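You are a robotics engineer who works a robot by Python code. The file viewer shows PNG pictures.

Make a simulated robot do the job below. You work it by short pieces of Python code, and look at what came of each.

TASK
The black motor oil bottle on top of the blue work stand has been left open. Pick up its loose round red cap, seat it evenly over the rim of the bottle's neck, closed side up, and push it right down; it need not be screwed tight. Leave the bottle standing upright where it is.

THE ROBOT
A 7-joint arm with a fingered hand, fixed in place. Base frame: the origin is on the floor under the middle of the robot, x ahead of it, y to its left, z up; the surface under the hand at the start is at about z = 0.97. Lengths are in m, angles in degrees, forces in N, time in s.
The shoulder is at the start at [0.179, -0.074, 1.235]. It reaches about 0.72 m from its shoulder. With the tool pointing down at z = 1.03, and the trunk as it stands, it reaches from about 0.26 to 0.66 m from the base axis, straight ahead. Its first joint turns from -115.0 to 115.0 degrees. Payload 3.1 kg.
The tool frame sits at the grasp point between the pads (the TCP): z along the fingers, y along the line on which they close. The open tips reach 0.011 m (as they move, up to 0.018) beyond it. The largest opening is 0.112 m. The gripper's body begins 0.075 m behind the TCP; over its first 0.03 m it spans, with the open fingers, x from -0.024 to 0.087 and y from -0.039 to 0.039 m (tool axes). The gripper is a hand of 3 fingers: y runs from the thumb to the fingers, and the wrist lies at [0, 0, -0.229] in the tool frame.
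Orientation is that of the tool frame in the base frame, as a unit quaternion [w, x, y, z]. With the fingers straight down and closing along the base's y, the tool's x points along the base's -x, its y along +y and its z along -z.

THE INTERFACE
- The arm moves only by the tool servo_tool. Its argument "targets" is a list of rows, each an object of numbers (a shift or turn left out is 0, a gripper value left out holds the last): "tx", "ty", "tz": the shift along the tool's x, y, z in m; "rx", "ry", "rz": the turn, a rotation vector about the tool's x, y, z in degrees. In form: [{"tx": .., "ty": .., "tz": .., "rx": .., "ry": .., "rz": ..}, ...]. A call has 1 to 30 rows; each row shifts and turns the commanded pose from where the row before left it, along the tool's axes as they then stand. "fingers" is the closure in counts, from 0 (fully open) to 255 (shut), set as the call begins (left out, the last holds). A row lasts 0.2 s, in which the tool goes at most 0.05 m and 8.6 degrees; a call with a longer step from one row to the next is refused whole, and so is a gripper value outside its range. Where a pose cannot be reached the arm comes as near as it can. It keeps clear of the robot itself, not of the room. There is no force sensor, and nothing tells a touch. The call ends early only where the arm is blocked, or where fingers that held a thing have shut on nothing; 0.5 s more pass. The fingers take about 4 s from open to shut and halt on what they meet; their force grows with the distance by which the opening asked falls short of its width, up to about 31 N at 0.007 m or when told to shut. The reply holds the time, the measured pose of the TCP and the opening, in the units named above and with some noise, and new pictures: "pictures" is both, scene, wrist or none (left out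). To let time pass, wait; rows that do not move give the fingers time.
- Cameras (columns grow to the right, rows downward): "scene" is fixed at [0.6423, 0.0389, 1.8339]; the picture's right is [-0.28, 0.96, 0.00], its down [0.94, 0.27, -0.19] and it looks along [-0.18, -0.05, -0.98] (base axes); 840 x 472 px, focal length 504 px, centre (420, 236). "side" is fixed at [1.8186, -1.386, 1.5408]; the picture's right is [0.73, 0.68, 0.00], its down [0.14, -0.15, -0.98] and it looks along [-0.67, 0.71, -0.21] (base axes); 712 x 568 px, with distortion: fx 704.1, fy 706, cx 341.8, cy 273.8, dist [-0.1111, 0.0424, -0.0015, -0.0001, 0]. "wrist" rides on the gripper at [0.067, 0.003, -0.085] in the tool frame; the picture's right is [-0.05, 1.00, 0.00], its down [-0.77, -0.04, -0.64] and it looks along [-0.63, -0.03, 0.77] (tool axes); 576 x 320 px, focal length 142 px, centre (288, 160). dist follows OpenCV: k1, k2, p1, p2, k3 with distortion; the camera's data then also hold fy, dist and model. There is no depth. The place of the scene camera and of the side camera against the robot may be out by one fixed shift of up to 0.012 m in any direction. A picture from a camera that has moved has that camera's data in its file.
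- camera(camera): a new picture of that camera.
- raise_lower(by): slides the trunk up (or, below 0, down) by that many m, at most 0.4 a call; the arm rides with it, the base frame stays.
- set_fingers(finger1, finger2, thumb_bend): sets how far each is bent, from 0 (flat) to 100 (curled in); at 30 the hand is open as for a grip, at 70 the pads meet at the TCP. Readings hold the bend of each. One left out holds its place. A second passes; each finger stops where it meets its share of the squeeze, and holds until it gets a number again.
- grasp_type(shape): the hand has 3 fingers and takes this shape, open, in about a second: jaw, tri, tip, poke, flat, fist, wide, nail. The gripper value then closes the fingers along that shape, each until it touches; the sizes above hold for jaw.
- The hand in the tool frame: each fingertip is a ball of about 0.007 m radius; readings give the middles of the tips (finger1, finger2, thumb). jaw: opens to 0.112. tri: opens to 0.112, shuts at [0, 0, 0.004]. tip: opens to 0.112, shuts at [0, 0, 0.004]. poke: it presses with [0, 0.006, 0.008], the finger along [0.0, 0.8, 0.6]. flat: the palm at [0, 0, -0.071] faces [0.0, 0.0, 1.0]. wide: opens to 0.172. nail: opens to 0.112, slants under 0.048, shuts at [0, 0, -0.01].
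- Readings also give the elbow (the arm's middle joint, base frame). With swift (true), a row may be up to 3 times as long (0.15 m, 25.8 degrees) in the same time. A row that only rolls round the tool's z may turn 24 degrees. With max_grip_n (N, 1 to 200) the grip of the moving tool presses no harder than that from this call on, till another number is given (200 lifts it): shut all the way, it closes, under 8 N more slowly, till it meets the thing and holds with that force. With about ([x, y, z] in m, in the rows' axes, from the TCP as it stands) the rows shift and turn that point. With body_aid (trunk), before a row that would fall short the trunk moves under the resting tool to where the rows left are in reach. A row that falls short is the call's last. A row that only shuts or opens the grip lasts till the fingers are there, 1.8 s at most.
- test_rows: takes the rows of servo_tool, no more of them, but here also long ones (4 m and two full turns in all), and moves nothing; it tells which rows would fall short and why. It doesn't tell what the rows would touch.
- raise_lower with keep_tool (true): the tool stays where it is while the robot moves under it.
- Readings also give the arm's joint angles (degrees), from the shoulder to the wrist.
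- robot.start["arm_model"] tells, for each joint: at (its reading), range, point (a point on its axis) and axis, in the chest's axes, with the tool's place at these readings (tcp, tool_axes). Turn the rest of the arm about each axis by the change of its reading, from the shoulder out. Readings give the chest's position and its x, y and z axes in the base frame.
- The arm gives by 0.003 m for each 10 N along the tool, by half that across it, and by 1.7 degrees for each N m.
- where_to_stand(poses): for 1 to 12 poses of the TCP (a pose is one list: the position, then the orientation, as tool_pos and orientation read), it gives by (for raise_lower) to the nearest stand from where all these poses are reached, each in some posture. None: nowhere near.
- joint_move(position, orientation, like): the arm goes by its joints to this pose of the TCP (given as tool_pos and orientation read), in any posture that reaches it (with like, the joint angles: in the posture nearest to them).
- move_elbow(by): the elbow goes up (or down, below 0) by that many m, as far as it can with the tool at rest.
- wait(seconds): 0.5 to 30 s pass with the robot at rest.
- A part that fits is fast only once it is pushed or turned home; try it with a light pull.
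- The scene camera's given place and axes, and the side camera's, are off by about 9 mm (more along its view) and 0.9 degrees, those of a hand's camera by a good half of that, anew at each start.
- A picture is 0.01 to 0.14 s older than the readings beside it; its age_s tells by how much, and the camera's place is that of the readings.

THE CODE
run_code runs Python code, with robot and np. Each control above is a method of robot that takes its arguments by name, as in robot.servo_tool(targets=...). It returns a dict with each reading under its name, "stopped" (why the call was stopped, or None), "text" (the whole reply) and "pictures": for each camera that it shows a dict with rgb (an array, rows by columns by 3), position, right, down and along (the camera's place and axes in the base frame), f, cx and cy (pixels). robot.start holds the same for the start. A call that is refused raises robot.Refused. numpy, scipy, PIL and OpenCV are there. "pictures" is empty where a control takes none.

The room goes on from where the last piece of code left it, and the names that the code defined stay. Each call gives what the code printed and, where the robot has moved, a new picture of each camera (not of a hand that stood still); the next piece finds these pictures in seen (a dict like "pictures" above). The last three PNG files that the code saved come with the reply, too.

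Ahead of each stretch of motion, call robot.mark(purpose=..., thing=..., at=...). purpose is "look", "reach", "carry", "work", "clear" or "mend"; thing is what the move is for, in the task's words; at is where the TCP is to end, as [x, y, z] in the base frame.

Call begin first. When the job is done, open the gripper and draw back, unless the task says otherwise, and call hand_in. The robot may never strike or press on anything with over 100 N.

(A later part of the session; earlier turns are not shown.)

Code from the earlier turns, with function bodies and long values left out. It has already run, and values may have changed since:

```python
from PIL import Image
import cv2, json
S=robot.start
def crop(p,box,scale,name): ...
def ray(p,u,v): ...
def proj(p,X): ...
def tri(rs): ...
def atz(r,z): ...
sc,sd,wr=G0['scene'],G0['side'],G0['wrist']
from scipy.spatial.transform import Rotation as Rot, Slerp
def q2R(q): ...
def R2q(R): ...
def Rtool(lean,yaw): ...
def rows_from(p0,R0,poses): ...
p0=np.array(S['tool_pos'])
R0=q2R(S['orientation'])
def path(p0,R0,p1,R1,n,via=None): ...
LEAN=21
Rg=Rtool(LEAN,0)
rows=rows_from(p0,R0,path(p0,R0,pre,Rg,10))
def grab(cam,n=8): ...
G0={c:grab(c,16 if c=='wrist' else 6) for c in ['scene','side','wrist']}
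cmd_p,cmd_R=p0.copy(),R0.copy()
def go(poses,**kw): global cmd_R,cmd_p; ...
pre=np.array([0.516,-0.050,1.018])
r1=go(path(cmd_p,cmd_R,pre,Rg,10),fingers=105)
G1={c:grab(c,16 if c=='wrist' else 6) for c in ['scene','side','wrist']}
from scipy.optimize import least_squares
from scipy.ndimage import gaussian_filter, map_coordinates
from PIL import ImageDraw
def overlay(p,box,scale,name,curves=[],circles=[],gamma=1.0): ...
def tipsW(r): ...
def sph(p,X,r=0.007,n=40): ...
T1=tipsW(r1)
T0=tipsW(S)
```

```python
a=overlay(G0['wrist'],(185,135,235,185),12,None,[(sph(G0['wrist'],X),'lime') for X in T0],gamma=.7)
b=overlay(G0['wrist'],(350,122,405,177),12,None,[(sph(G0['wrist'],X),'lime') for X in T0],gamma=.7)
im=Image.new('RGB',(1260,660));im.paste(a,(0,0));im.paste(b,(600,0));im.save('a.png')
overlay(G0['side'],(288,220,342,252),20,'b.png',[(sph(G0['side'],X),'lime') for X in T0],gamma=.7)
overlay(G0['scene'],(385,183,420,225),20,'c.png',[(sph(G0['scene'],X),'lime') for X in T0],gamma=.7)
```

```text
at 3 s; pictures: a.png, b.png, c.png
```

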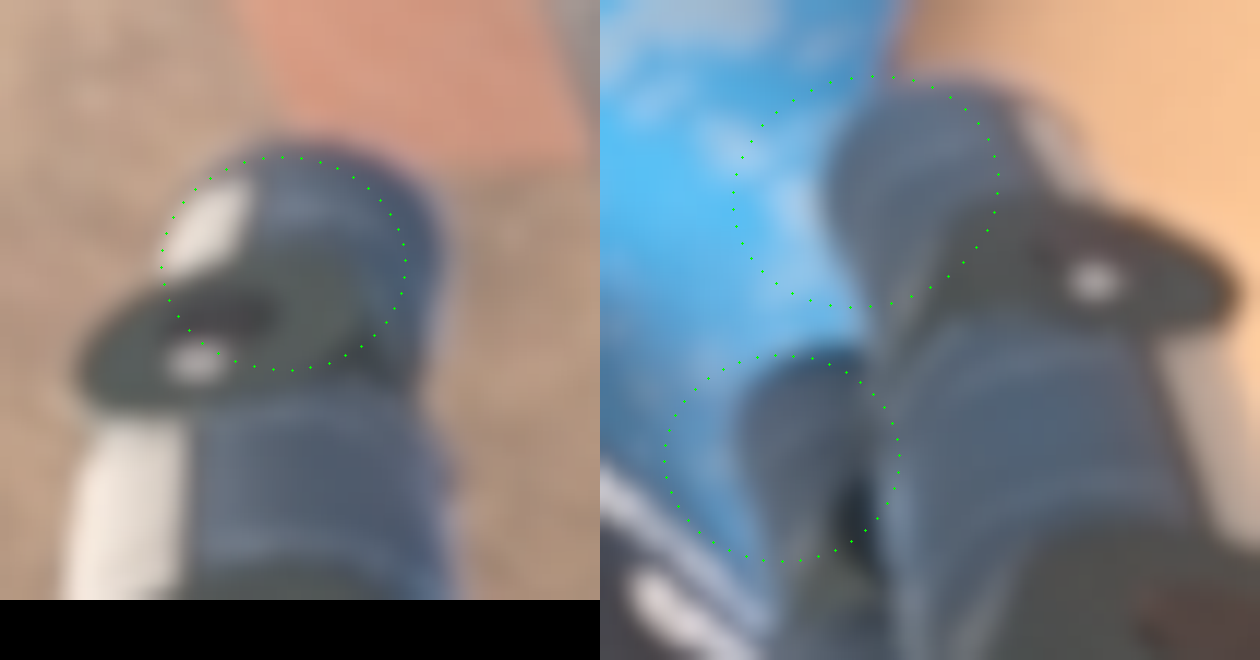

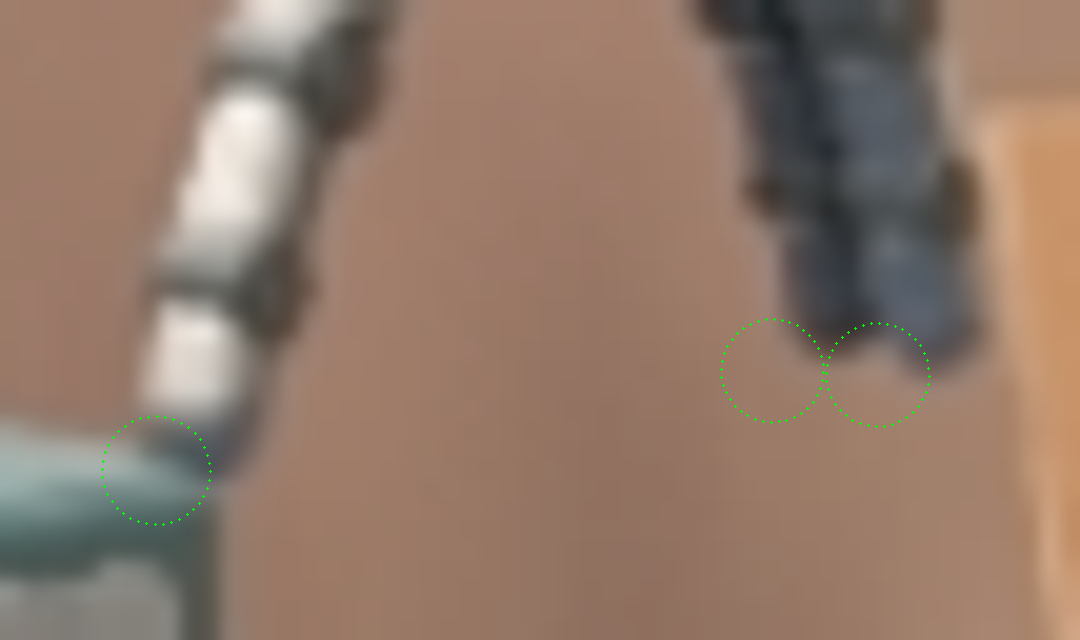

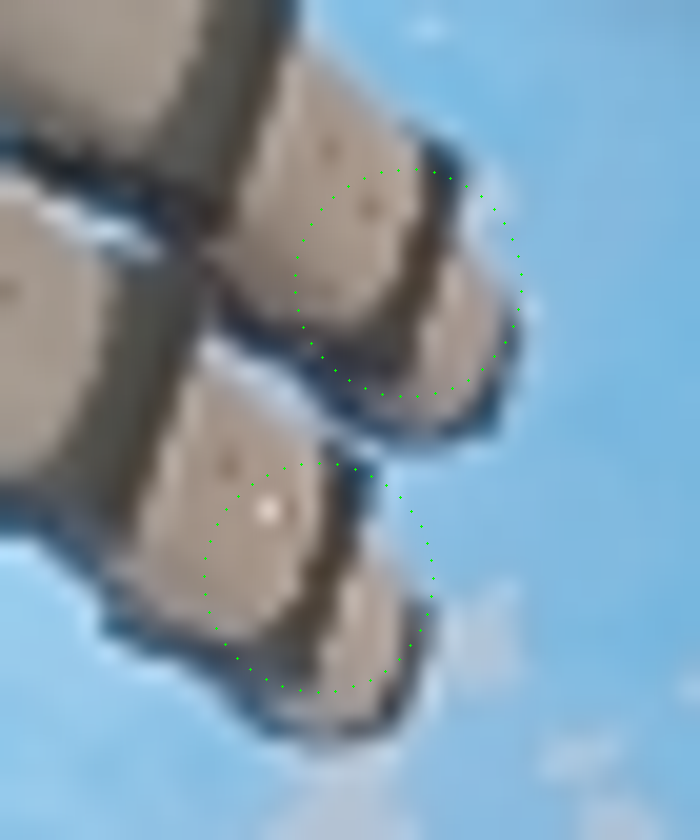

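```python
MOUNT_p=np.array([0.0666,0.0025,-0.0848])
_r=np.array([-0.0453,0.999,-0.001]);_a=np.array([-0.6343,-0.0278,0.7725]);_a/=np.linalg.norm(_a);_r-=_a*(_r@_a);_r/=np.linalg.norm(_r)
MOUNT_R=np.stack([_r,np.cross(_a,_r),_a],1)
def rv(v): return Rot.from_rotvec(v).as_matrix()
def setcam(p,pos,R):
    q=dict(p);q['position']=pos;q['right'],q['down'],q['along']=R.T;return q
def camR(p): return Rot.from_matrix(np.stack([p['right'],p['down'],p['along']],1)).as_matrix()
def toolpose(r,w):
    Rw=camR(w)@MOUNT_R.T; R=Rot.from_matrix([Rw,q2R(r['orientation'])]).mean().as_matrix()
    return (np.array(r['tool_pos'])+w['position']-R@MOUNT_p)/2,R
Gs=[G0,G1];Rs=[S,r1]
def unpack(x):
    C={}
    for i,c in enumerate(['scene','side']):
        C[c]=setcam(G0[c],G0[c]['position']+x[6*i:6*i+3],rv(x[6*i+3:6*i+6])@camR(G0[c]))
    mp=MOUNT_p+x[12:15];mR=rv(x[15:18])@MOUNT_R;TP=[]
    for k in range(len(Gs)):
        p,R=TP0[k];e=x[19+6*k:25+6*k];p=p+e[:3];R=rv(e[3:])@R;TP.append((p,R))
        C['w%d'%k]=setcam(Gs[k]['wrist'],p+R@mp,R@mR)
    return C,TP,0.97+x[18]
def feat(p):
    a=p['avg']+5; return (a[...,0]/a[...,2])
def rect(p,xs,ys,z):
    X,Y=np.meshgrid(xs,ys,indexing='ij');W=np.stack([X.ravel(),Y.ravel(),np.full(X.size,z)],1)
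    uv=proj(p,W)-.5;ok=((W-p['position'])@p['along'])>0.02
    f=map_coordinates(feat(p),[uv[:,1],uv[:,0]],order=1,cval=np.nan)
    b=map_coordinates(p['avg'][...,2],[uv[:,1],uv[:,0]],order=1,cval=0)
    f[~ok|(b<105)|(f>1.12)]=np.nan
    return f.reshape(X.shape).astype(np.float32)
xs=np.arange(0.30,0.90,0.001);ys=np.arange(-0.16,0.30,0.001)
def matches(C,z,name,sr=12,h=18,thr=0.8):
    A=rect(C['scene'],xs,ys,z);B=rect(C[name],xs,ys,z);out=[]
    for i in range(h+sr,len(xs)-h-sr,20):
        for j in range(h+sr,len(ys)-h-sr,20):
            t=B[i-h:i+h+1,j-h:j+h+1];s=A[i-h-sr:i+h+sr+1,j-h-sr:j+h+sr+1]
            if np.isnan(t).any() or np.isnan(s).mean()>0.1 or t.std()<0.06: continue
            s=np.where(np.isnan(s),np.nanmean(s),s).astype(np.float32)
            m=cv2.matchTemplate(gaussian_filter(s,1),gaussian_filter(t,1),cv2.TM_CCOEFF_NORMED)
            a,b=np.unravel_index(m.argmax(),m.shape)
            if m[a,b]<thr or a in(0,2*sr) or b in(0,2*sr): continue
            da=.5*(m[a-1,b]-m[a+1,b])/(m[a-1,b]-2*m[a,b]+m[a+1,b]);db=.5*(m[a,b-1]-m[a,b+1])/(m[a,b-1]-2*m[a,b]+m[a,b+1])
            ua=proj(C['scene'],[xs[i]+(a+da-sr)*.001,ys[j]+(b+db-sr)*.001,z])[0];ub=proj(C[name],[xs[i],ys[j],z])[0]
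            out.append(np.r_[ua,ub])
    return np.array(out).reshape(-1,4)
FT=[np.array([[0.01,0.0626,0.0045],[-0.01,0.0626,0.0045],[0,-0.0633,0.0035]]),np.array([[0.01,0.039,0.004],[-0.01,0.039,0.004],[0,-0.040,0.003]])]
tipobs=[('w0',0,2,210.7,156.2),('w0',0,0,379.2,137.8),('w0',0,1,370.4,159.1),('side',0,2,298,241.5),('side',0,0,329.7,235.6),('side',0,1,334.6,236.3),('scene',0,0,405.7,199.9),('scene',0,1,401.1,214.6),
('w1',1,2,240.4,154.6),('w1',1,0,346.4,138.6),('w1',1,1,341.4,159.6),('side',1,2,319.5,320.4),('side',1,0,338,315.7),('side',1,1,342.7,314.5),('scene',1,2,364.7,239.6),('scene',1,1,409.9,257.8)]
def plane(p,uv,z):
    d=np.outer((uv[:,0]-p['cx'])/p['f'],p['right'])+np.outer((uv[:,1]-p['cy'])/p['f'],p['down'])+p['along']
    return p['position']+d*((z-p['position'][2])/d[:,2])[:,None]
def res(x):
    C,TP,z=unpack(x);r=[]
    sig=np.r_[[.009]*3,[.012]*3,[.009]*3,[.012]*3,[.004]*3,[.007]*3,.006,np.tile([.0005]*3+[.002]*3,len(Gs))]
    r.append(x[:len(sig)]/sig)
    for c,k,i,u,v in tipobs:
        r.append((proj(C[c],TP[k][0]+TP[k][1]@FT[k][i])[0]-[u,v])/(0.8 if c[0]=='w' else 0.5))
    for n,m in M.items():
        if len(m): r.append(((proj(C[n],plane(C['scene'],m[:,:2],z))-m[:,2:])/0.5).ravel())
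    return np.concatenate(r)
TP0=[toolpose(r,G['wrist']) for r,G in zip(Rs,Gs)]
x=np.zeros(19+6*len(Gs))
for it in range(3):
    C,TP,z=unpack(x)
    M={n:matches(C,z,n,sr=14 if it==0 else 6,h=18 if n!='side' else 30,thr=.8 if n!='side' else .7) for n in (['w0','w1']+(['side'] if it else []))}
    s=least_squares(res,x,loss='soft_l1',x_scale=0.003);x=s.x
    print({n:len(m) for n,m in M.items()},s.cost)
C,TP,z=unpack(x);np.set_printoptions(precision=4,suppress=True,linewidth=150)
print(x[:18].reshape(-1,6),z,x[19:].reshape(-1,6))
print('sd z',np.sqrt(np.diag(np.linalg.inv(s.jac.T@s.jac)))[18])
print(res(x)[len(x):len(x)+2*len(tipobs)].reshape(-1,2).round(1).tolist())
for n,m in M.items(): print(n,np.std(proj(C[n],plane(C['scene'],m[:,:2],z))-m[:,2:],0))
print('cap',tri([ray(C['scene'],387.1,254.3),ray(C['side'],332.8,326.7),ray(C['w1'],290.9,135)]))
print('neck',tri([ray(C['scene'],422.5,399),ray(C['side'],414,262.2)]))
```

```text
{'w0': 134, 'w1': 62} 77.61766263013585
{'w0': 145, 'w1': 61, 'side': 90} 77.71146658223367
{'w0': 145, 'w1': 61, 'side': 99} 81.44638962480602
[[-0.0065 -0.0033 -0.0085  0.004  -0.0016  0.0038]
 [-0.0073  0.0035 -0.0064  0.0023 -0.0032  0.0026]
 [-0.001  -0.0035  0.0004 -0.0039 -0.0054  0.0018]] 0.9705377293186683 [[ 0.0002  0.0001 -0.      0.0002 -0.0003  0.0002]
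 [-0.0002 -0.0001  0.0001  0.0007 -0.     -0.0003]]
sd z 0.0006869888992106272
[[1.7, -0.5], [-0.2, -1.0], [-0.4, -0.8], [0.2, -0.8], [-0.7, 0.1], [0.1, 0.4], [-0.1, -0.6], [-0.4, 0.8], [1.2, 0.5], [-0.2, 0.2], [-0.6, 0.5], [0.3, -0.8], [-1.2, -0.6], [-0.7, -0.7], [0.9, -1.0], [-0.2, 0.2]]
w0 [0.2947 0.2597]
w1 [0.2638 0.3515]
side [0.3047 0.2454]
cap (array([ 0.5276, -0.0502,  0.9902]), [np.float64(0.0002675824737760167), np.float64(0.0007680053206727132), np.float64(0.0007271753897737616)])
neck (array([0.7126, 0.0638, 1.1793]), [np.float64(0.000545798933560945), np.float64(0.000545798933560975)])
at 3 s; pictures: none, as the robot has not moved
```

```python
def circ(c,r,n=48,R=np.eye(3)):
    t=np.linspace(0,2*np.pi,n,endpoint=False);return np.array(c)+(np.stack([r*np.cos(t),r*np.sin(t),0*t],1))@R.T
cap=np.array([0.5276,-0.0502]);CR=0.0193;CH=0.021
def capcur(p): return [(proj(p,circ([*cap,z],CR)),'lime'),(proj(p,circ([*cap,z+CH],CR)),'yellow')]
overlay(C['w1'],(260,95,322,158),14,'a.png',capcur(C['w1']))
overlay(C['side'],(318,318,348,342),24,'b.png',capcur(C['side']))
neck=np.array([0.7126,0.0638,1.1793]);NR=0.0175
a=overlay(C['side'],(398,252,430,284),18,None,[(proj(C['side'],circ(neck,NR)),'lime'),(proj(C['side'],circ(neck-[0,0,.018],NR)),'yellow')],gamma=.6)
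b=overlay(C['scene'],(402,379,443,420),14,None,[(proj(C['scene'],circ(neck,NR,24)),'lime')],gamma=.6)
im=Image.new('RGB',(1160,580));im.paste(a,(0,0));im.paste(b,(580,0));im.save('c.png')
for lean in [18,21,23]:
    R=Rtool(lean,5)
    print(lean,robot.test_rows(targets=rows_from(cmd_p,cmd_R,[([0.526,-0.05,0.986],Rtool(lean,0)),([0.55,-0.04,1.2],R),([0.7115,0.064,1.215],R),([0.7115,0.064,1.17],R)]))['text'])
```

```text
18 would fall short: row 3 (row 3: the arm is stretched; short by 0.012 m and 0.0 degrees; another posture of the arm reaches the last pose; with body_aid the robot looks for a place from which the rows are in reach)
fingertips at the last pose, as now bent (base frame): [[0.699, 0.102, 1.164], [0.718, 0.104, 1.17], [0.715, 0.024, 1.168]]
21 every row is in reach
fingertips at the last pose, as now bent (base frame): [[0.7, 0.102, 1.164], [0.718, 0.104, 1.171], [0.715, 0.024, 1.168]]
23 every row is in reach
fingertips at the last pose, as now bent (base frame): [[0.7, 0.102, 1.163], [0.718, 0.104, 1.171], [0.716, 0.024, 1.168]]
at 3 s; pictures: scene, wrist, side, a.png, b.png, c.png
```

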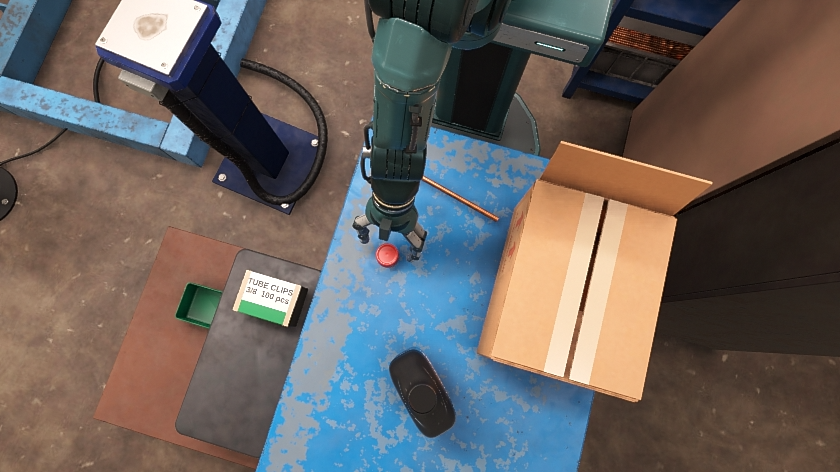

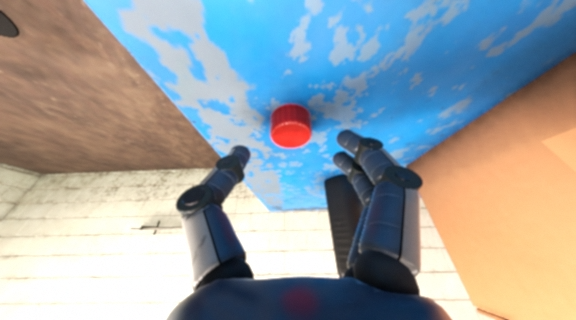

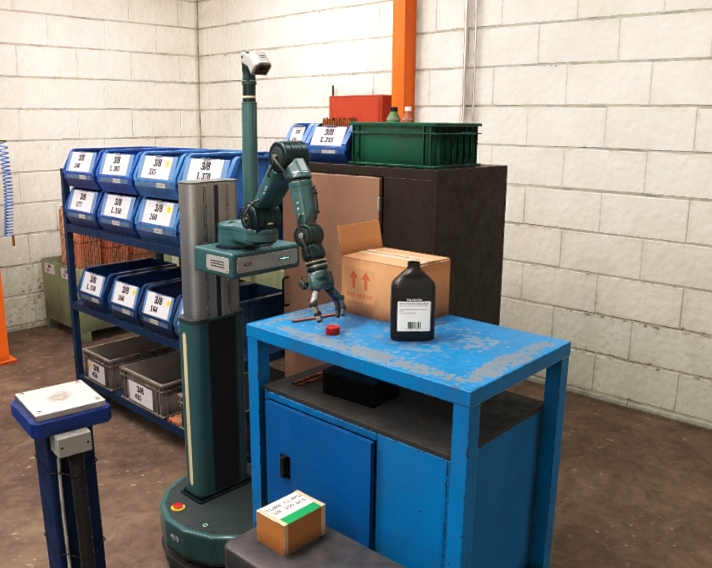

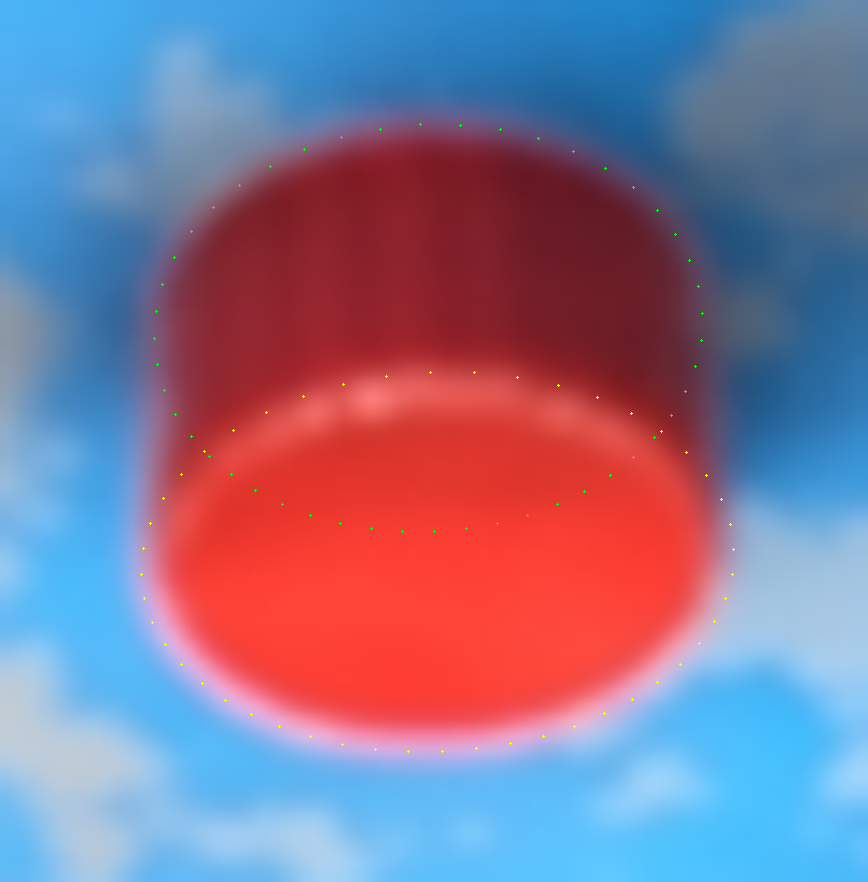

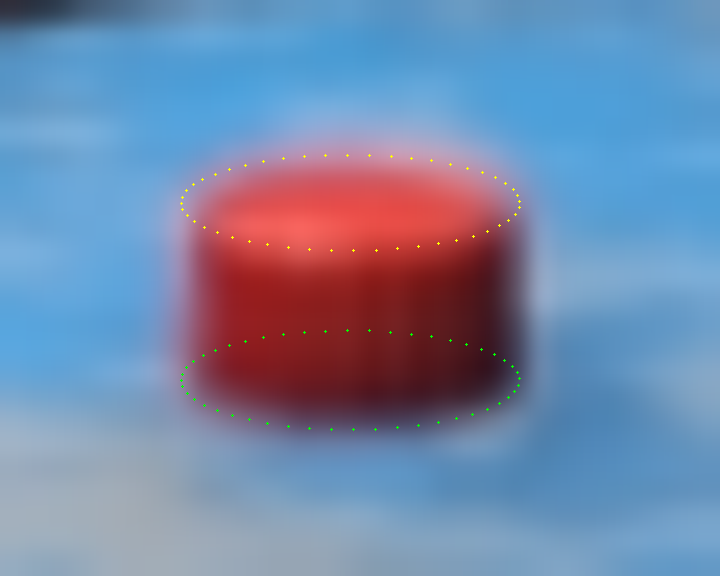

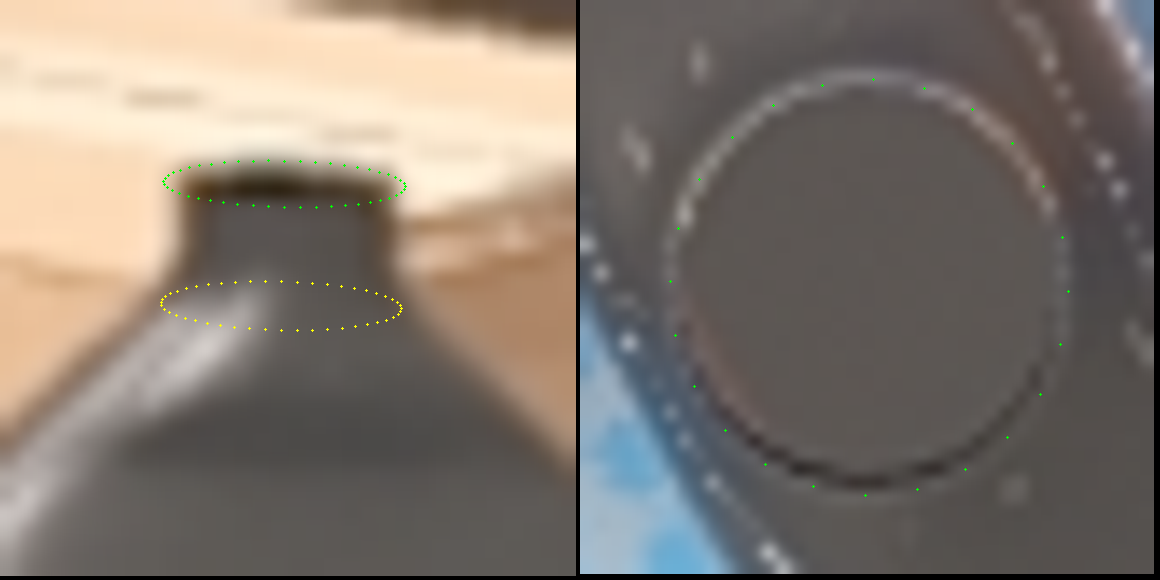

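```python
gp=np.array([0.5263,-0.0512,0.9865])
robot.mark(purpose='reach',thing='red cap',at=gp.tolist())
r=go(path(cmd_p,cmd_R,gp,Rg,4))
r2=go([(gp,Rg)],fingers=255,max_grip_n=25)
G2={c:grab(c,16 if c=='wrist' else 6) for c in ['scene','side','wrist']}
def addpose(G,r):
    global x,C,TP,z
    Gs.append(G);Rs.append(r);TP0.append(toolpose(r,G['wrist']));x=np.r_[x,np.zeros(6)];C,TP,z=unpack(x)
def cam(c,G):
    q=dict(C[c]);q['avg']=G[c]['avg'];q['rgb']=G[c]['rgb'];return q
addpose(G2,r2)
T2=tipsW(r2)
overlay(C['w2'],(235,110,345,200),10,'a.png',capcur(C['w2'])+[(sph(C['w2'],X),'cyan') for X in T2],gamma=.8)
overlay(cam('side',G2),(308,305,358,345),18,'b.png',capcur(C['side']))
overlay(cam('scene',G2),(355,225,420,280),14,'c.png',capcur(C['scene']))
```

```text
t: 4.6
tool_pos: [0.5263, -0.0502, 0.9868]
orientation: [0.184, -0.001, 0.983, -0.001]
opening: 0.0646
shape: jaw
bend: [47.0, 47.0, 47.0]
fingertips: [[0.0094, 0.0386, 0.0038], [-0.0102, 0.0392, 0.004], [0.0005, -0.0399, 0.003]]
joint angles: [5.1, 4.0, 38.6, 131.3, -17.1, -11.4, -81.8]
elbow: [0.3699, -0.0389, 1.4187]
joints allow a turn about the tool's z of: [360.0, -220.0]
trunk travel left (down, up): [-0.832, 0.158]
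chest position: [0.0021, 0.0011, 1.2547]
chest axes: [[1.0, 0.0, -0.0019], [0.0, 1.0, -0.0008], [0.0019, 0.0008, 1.0]]
cmd [ 0.5263 -0.0512  0.9865] err [0.     0.001  0.0003] [-0.13 -0.2   0.09]
t: 6.7
tool_pos: [0.526, -0.0504, 0.9869]
orientation: [0.184, -0.001, 0.983, -0.001]
opening: 0.0332
shape: jaw
bend: [58.0, 59.0, 58.0]
fingertips: [[0.0096, 0.0229, 0.0037], [-0.0102, 0.0223, 0.0041], [0.0003, -0.0221, 0.0034]]
joint angles: [5.1, 4.1, 38.6, 131.3, -17.1, -11.3, -81.9]
elbow: [0.3699, -0.0389, 1.4187]
joints allow a turn about the tool's z of: [360.0, -220.0]
trunk travel left (down, up): [-0.832, 0.158]
chest position: [0.002, 0.0011, 1.2547]
chest axes: [[1.0, 0.0, -0.0018], [0.0, 1.0, -0.0008], [0.0018, 0.0008, 1.0]]
cmd [ 0.5263 -0.0512  0.9865] err [-0.0003  0.0008  0.0004] [-0.13 -0.2   0.09]
at 7 s; pictures: scene, wrist, side, a.png, b.png, c.png
```

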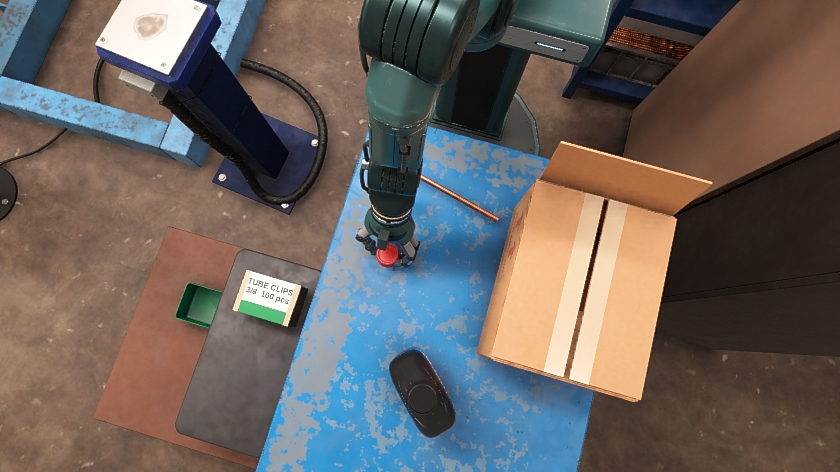

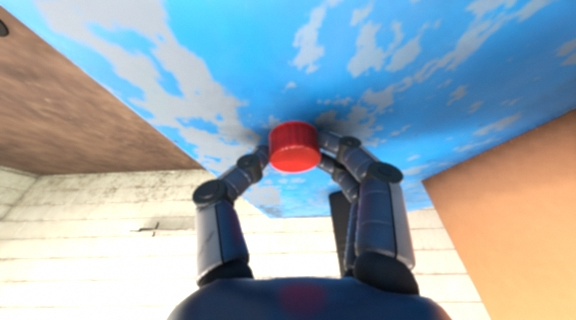

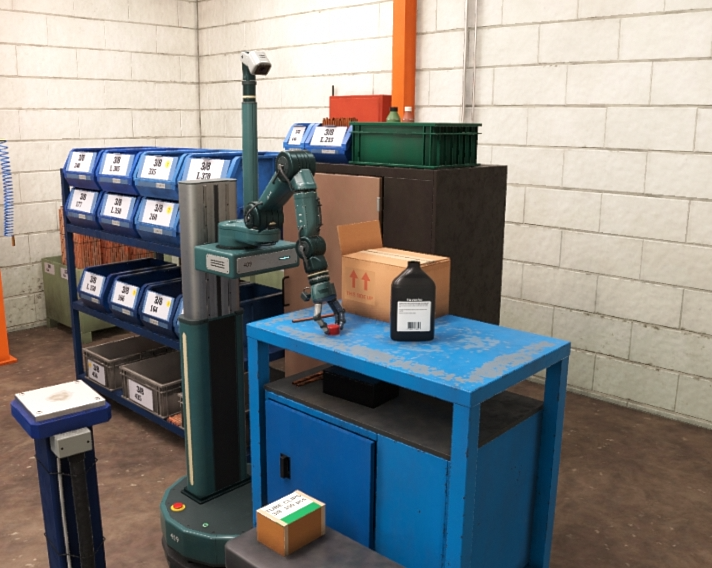

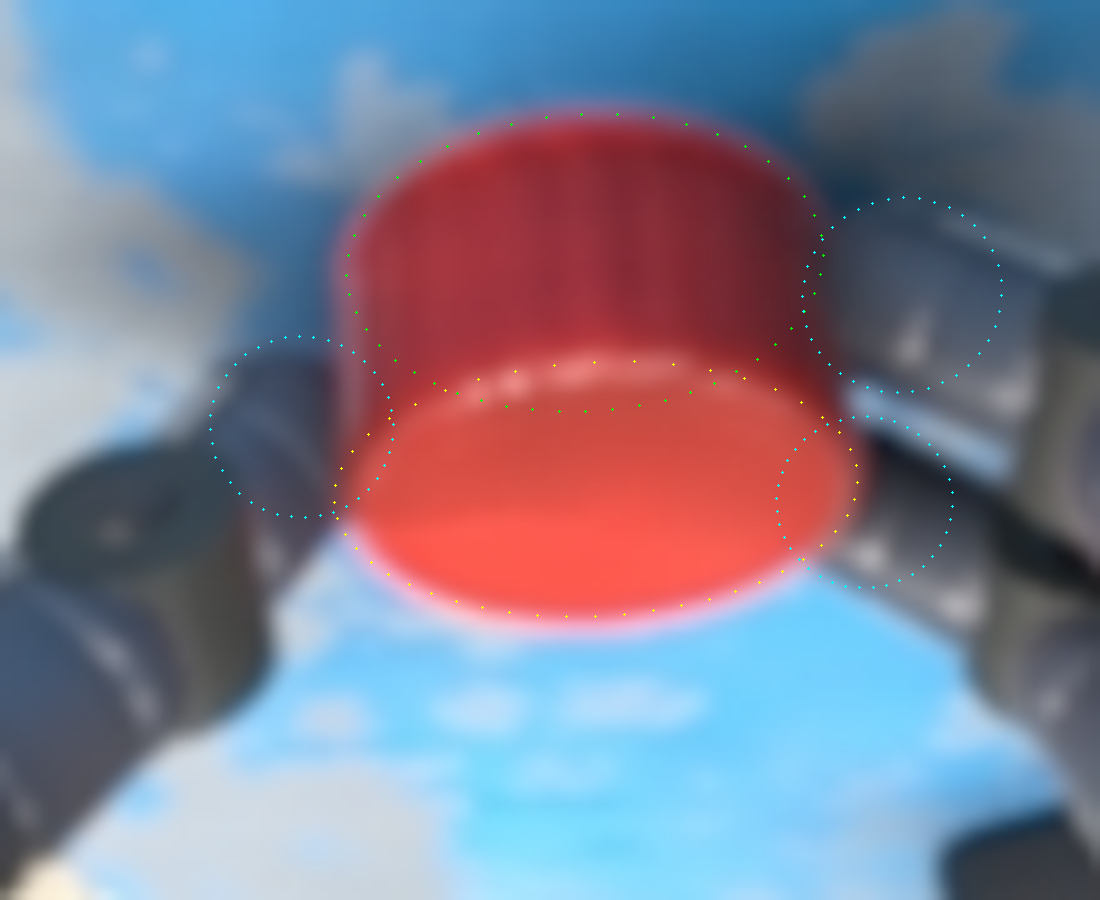

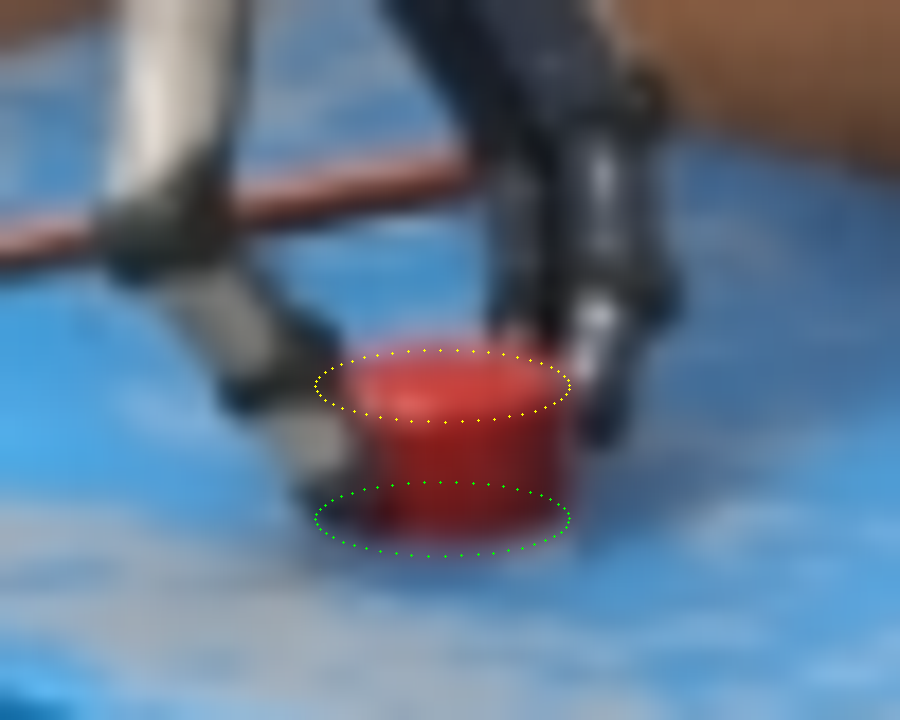

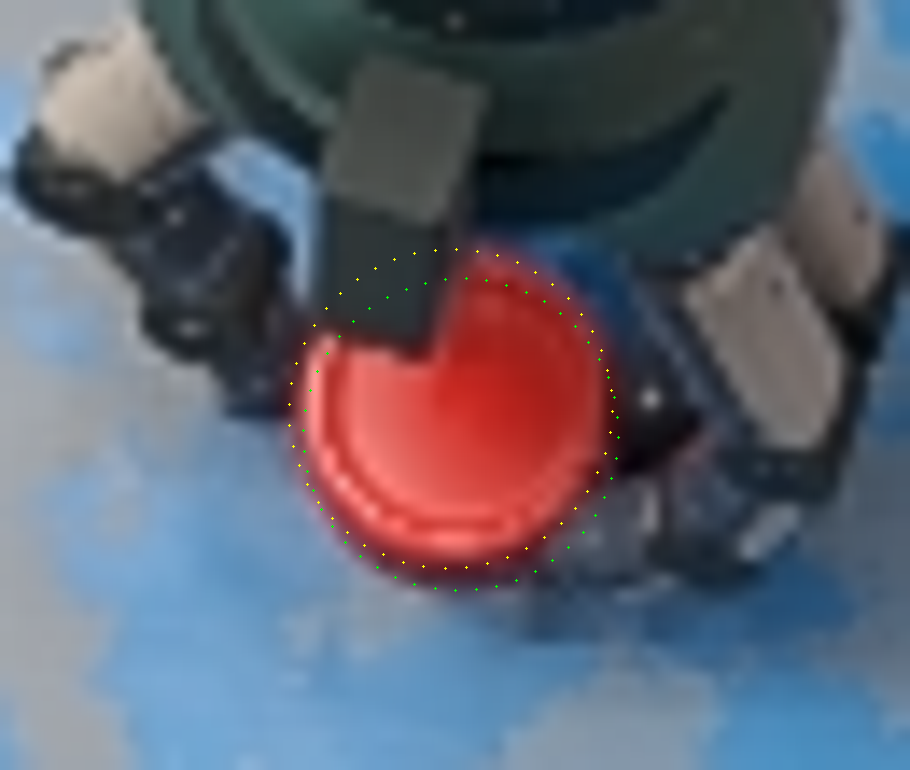

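```python
Rp=Rtool(LEAN,5)
hov=np.array([0.7112,0.0630,1.207])
robot.mark(purpose='carry',thing='red cap',at=hov.tolist())
r=robot.raise_lower(by=0.12);print(r['text'])
cmd_p=cmd_p+[0,0,0.12]
assert np.linalg.norm(cmd_p-r['tool_pos'])<0.004 and r['opening']>0.028
ps=path(cmd_p,cmd_R,hov,Rp,12,via=[[0.55,-0.038,1.24],[0.69,0.05,1.27]])
t=robot.test_rows(targets=rows_from(cmd_p,cmd_R,ps))['text'];print(t)
assert 'every row' in t
r3=go(ps)
G3={c:grab(c,16 if c=='wrist' else 6) for c in ['scene','side','wrist']}
addpose(G3,r3)
capT=TP[2][1].T@(np.array([*cap,z])-TP[2][0]);capRT=TP[2][1].T
def held(k): return TP[k][0]+TP[k][1]@capT,TP[k][1]@capRT
def curs(p,k):
    c,R=held(k)
    return [(proj(p,circ(c,CR,R=R)),'lime'),(proj(p,circ(c+R[:,2]*CH,CR,R=R)),'yellow'),(proj(p,circ(neck,NR)),'cyan')]
print(held(3))
overlay(C['w3'],(235,85,345,185),10,'a.png',curs(C['w3'],3),gamma=.7)
overlay(cam('side',G3),(388,228,438,278),18,'b.png',curs(C['side'],3),gamma=.8)
overlay(cam('scene',G3),(385,365,460,435),13,'c.png',curs(C['scene'],3),gamma=.8)
```

```text
t: 8.5
tool_pos: [0.5278, -0.0513, 1.0805]
orientation: [0.184, -0.001, 0.983, -0.001]
opening: 0.0108
shape: jaw
bend: [73.0, 73.0, 72.0]
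fingertips: [[0.0095, 0.0041, -0.0001], [-0.011, 0.0042, -0.0002], [-0.0002, -0.0011, -0.0035]]
joint angles: [5.2, 4.0, 36.7, 131.7, -19.6, -9.9, -79.3]
elbow: [0.3671, -0.0372, 1.5089]
trunk travel left (down, up): [-0.919, 0.071]
chest position: [0.0031, 0.0019, 1.3398]
chest axes: [[1.0, 0.0, -0.0022], [0.0, 1.0, -0.001], [0.0022, 0.001, 1.0]]
stopped: the held thing left the tool; the commanded pose is now the measured one
Traceback (most recent call last):
  File "code11", line 7, in <module>
    assert np.linalg.norm(cmd_p-r['tool_pos'])<0.004 and r['opening']>0.028
           ^^^^^^^^^^^^^^^^^^^^^^^^^^^^^^^^^^^^^^^^^^^^^^^^^^^^^^^^^^^^^^^^
AssertionError
at 9 s; pictures: scene, wrist, side
```

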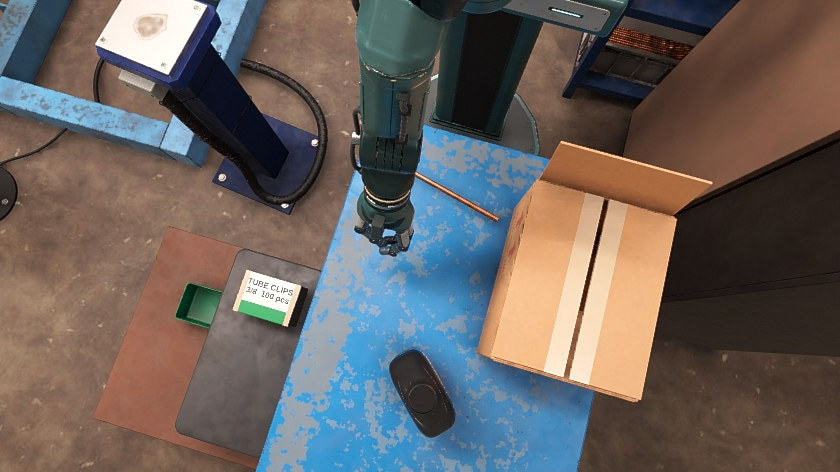

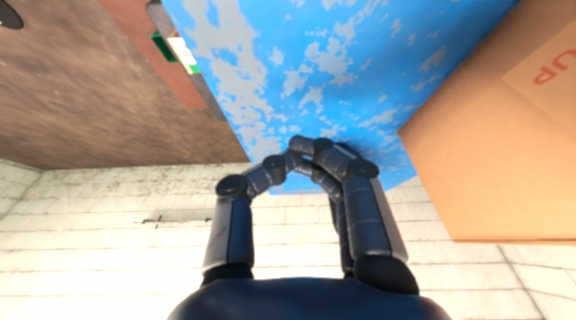

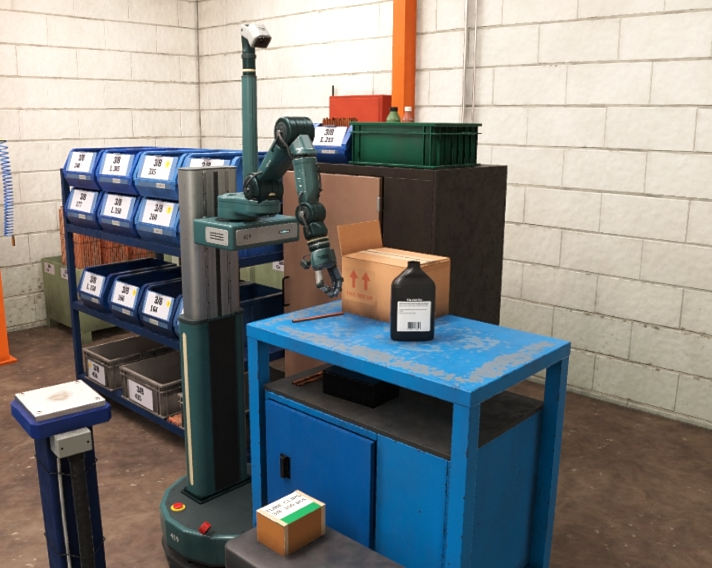

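```python
r3=r
G3={c:grab(c,8) for c in ['scene','side','wrist']}
crop(G3['side'],(140,460,290,568),7,'a.png')
crop(G3['side'],(188,510,224,544),24,'b.png')
crop(G0['scene'],(360,40,560,180),5,'c.png')
for zz in [0.2,0.25,0.3,0.35,0.4]:
    print(zz,atz(ray(C['side'],205.5,527.5),zz))
print('estop',tri([ray(C['scene'],413,105),ray(C['side'],178,507)]))
```

```text
0.2 [ 0.0292 -0.155   0.2   ]
0.25 [ 0.096 -0.201  0.25 ]
0.3 [ 0.1628 -0.247   0.3   ]
0.35 [ 0.2296 -0.293   0.35  ]
0.4 [ 0.2963 -0.339   0.4   ]
estop (array([-0.0765, -0.1911,  0.2493]), [np.float64(0.00018554455638386706), np.float64(0.00018554455638396586)])
at 10 s; pictures: a.png, b.png, c.png
```

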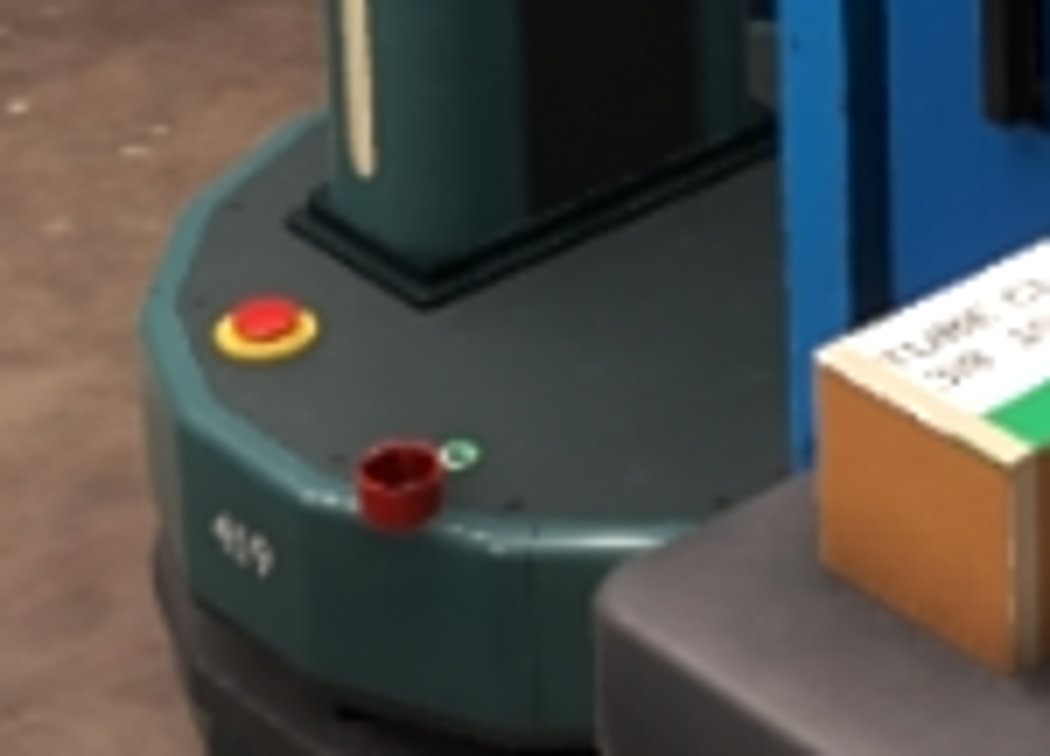

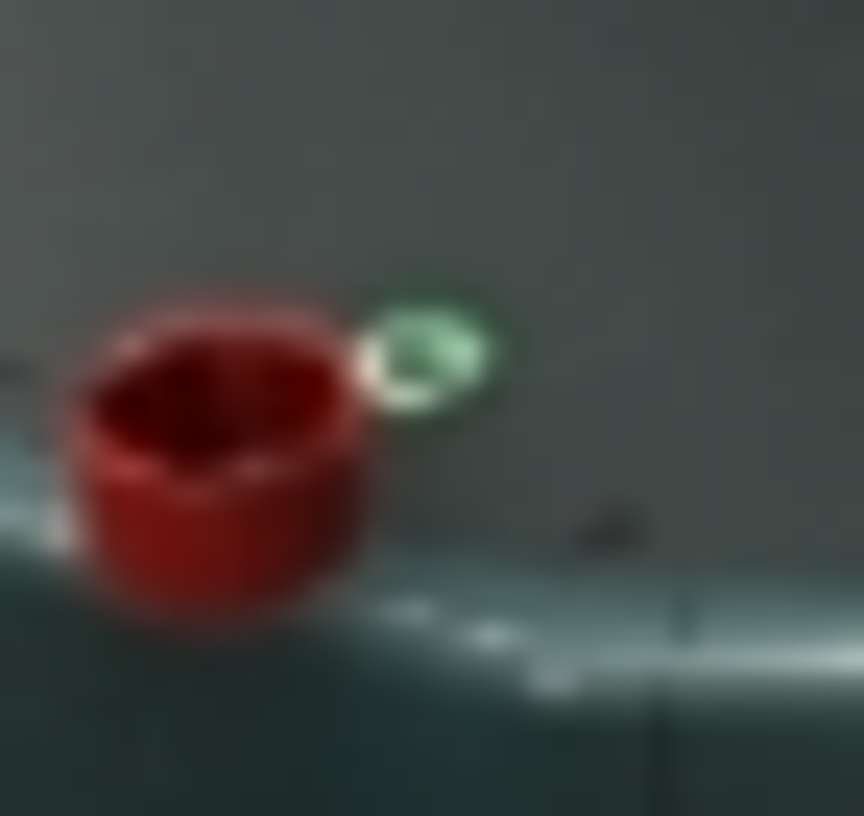

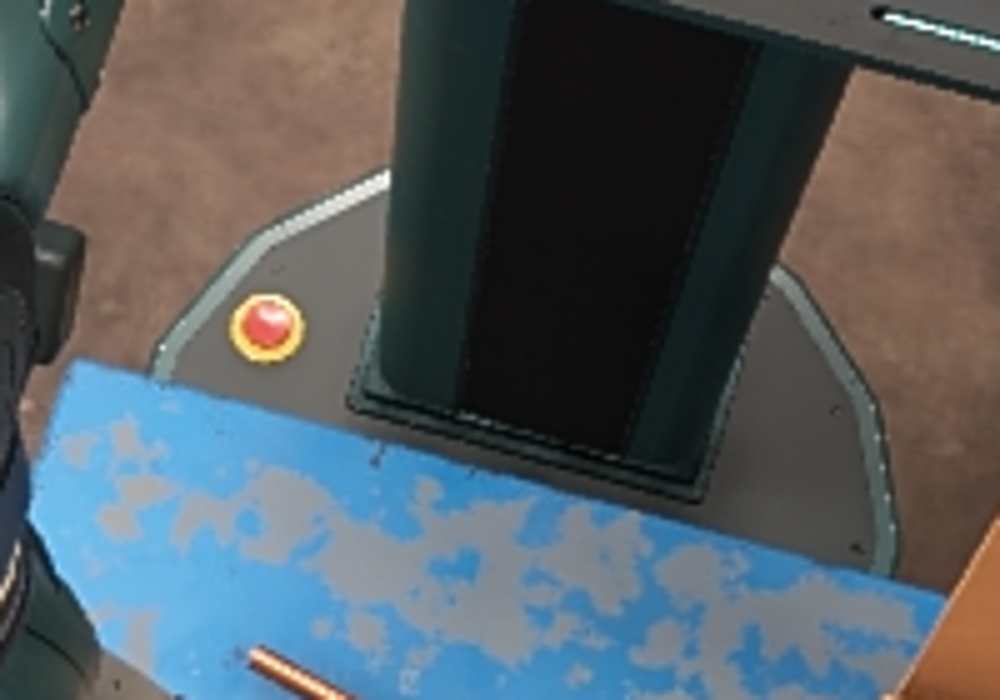

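```python
import time
time.sleep(2)
G3b={c:grab(c,8) for c in ['scene','side']}
crop(G3b['side'],(188,510,224,544),24,'b.png')
crop(G3b['side'],(0,280,400,568),3,'a.png')
crop(G0['scene'],(0,0,560,472),2,'c.png')
print(np.abs(G3b['side']['avg'][510:544,188:224]-G3['side']['avg'][510:544,188:224]).max())
for zz in [0.24,0.25,0.26,0.27,0.28]:
    print(zz,atz(ray(C['side'],197.2,526.7),zz))
print(robot.camera(camera='side')['text'])
for yaw in [-180,-135,-90,-45,0,45,90,135]:
    print(yaw,robot.where_to_stand(poses=[[0.09,-0.225,0.255]+R2q(Rtool(0,yaw))])['text'])
```

```text
1.375
0.24 [ 0.0594 -0.2084  0.24  ]
0.25 [ 0.0729 -0.2175  0.25  ]
0.26 [ 0.0864 -0.2266  0.26  ]
0.27 [ 0.1    -0.2356  0.27  ]
0.28 [ 0.1135 -0.2447  0.28  ]
taken
-180 by: None
-135 by: None
-90 by: None
-45 by: None
0 by: None
45 by: None
90 by: None
135 by: None
at 10 s; pictures: scene, wrist, side, b.png, a.png, c.png
```

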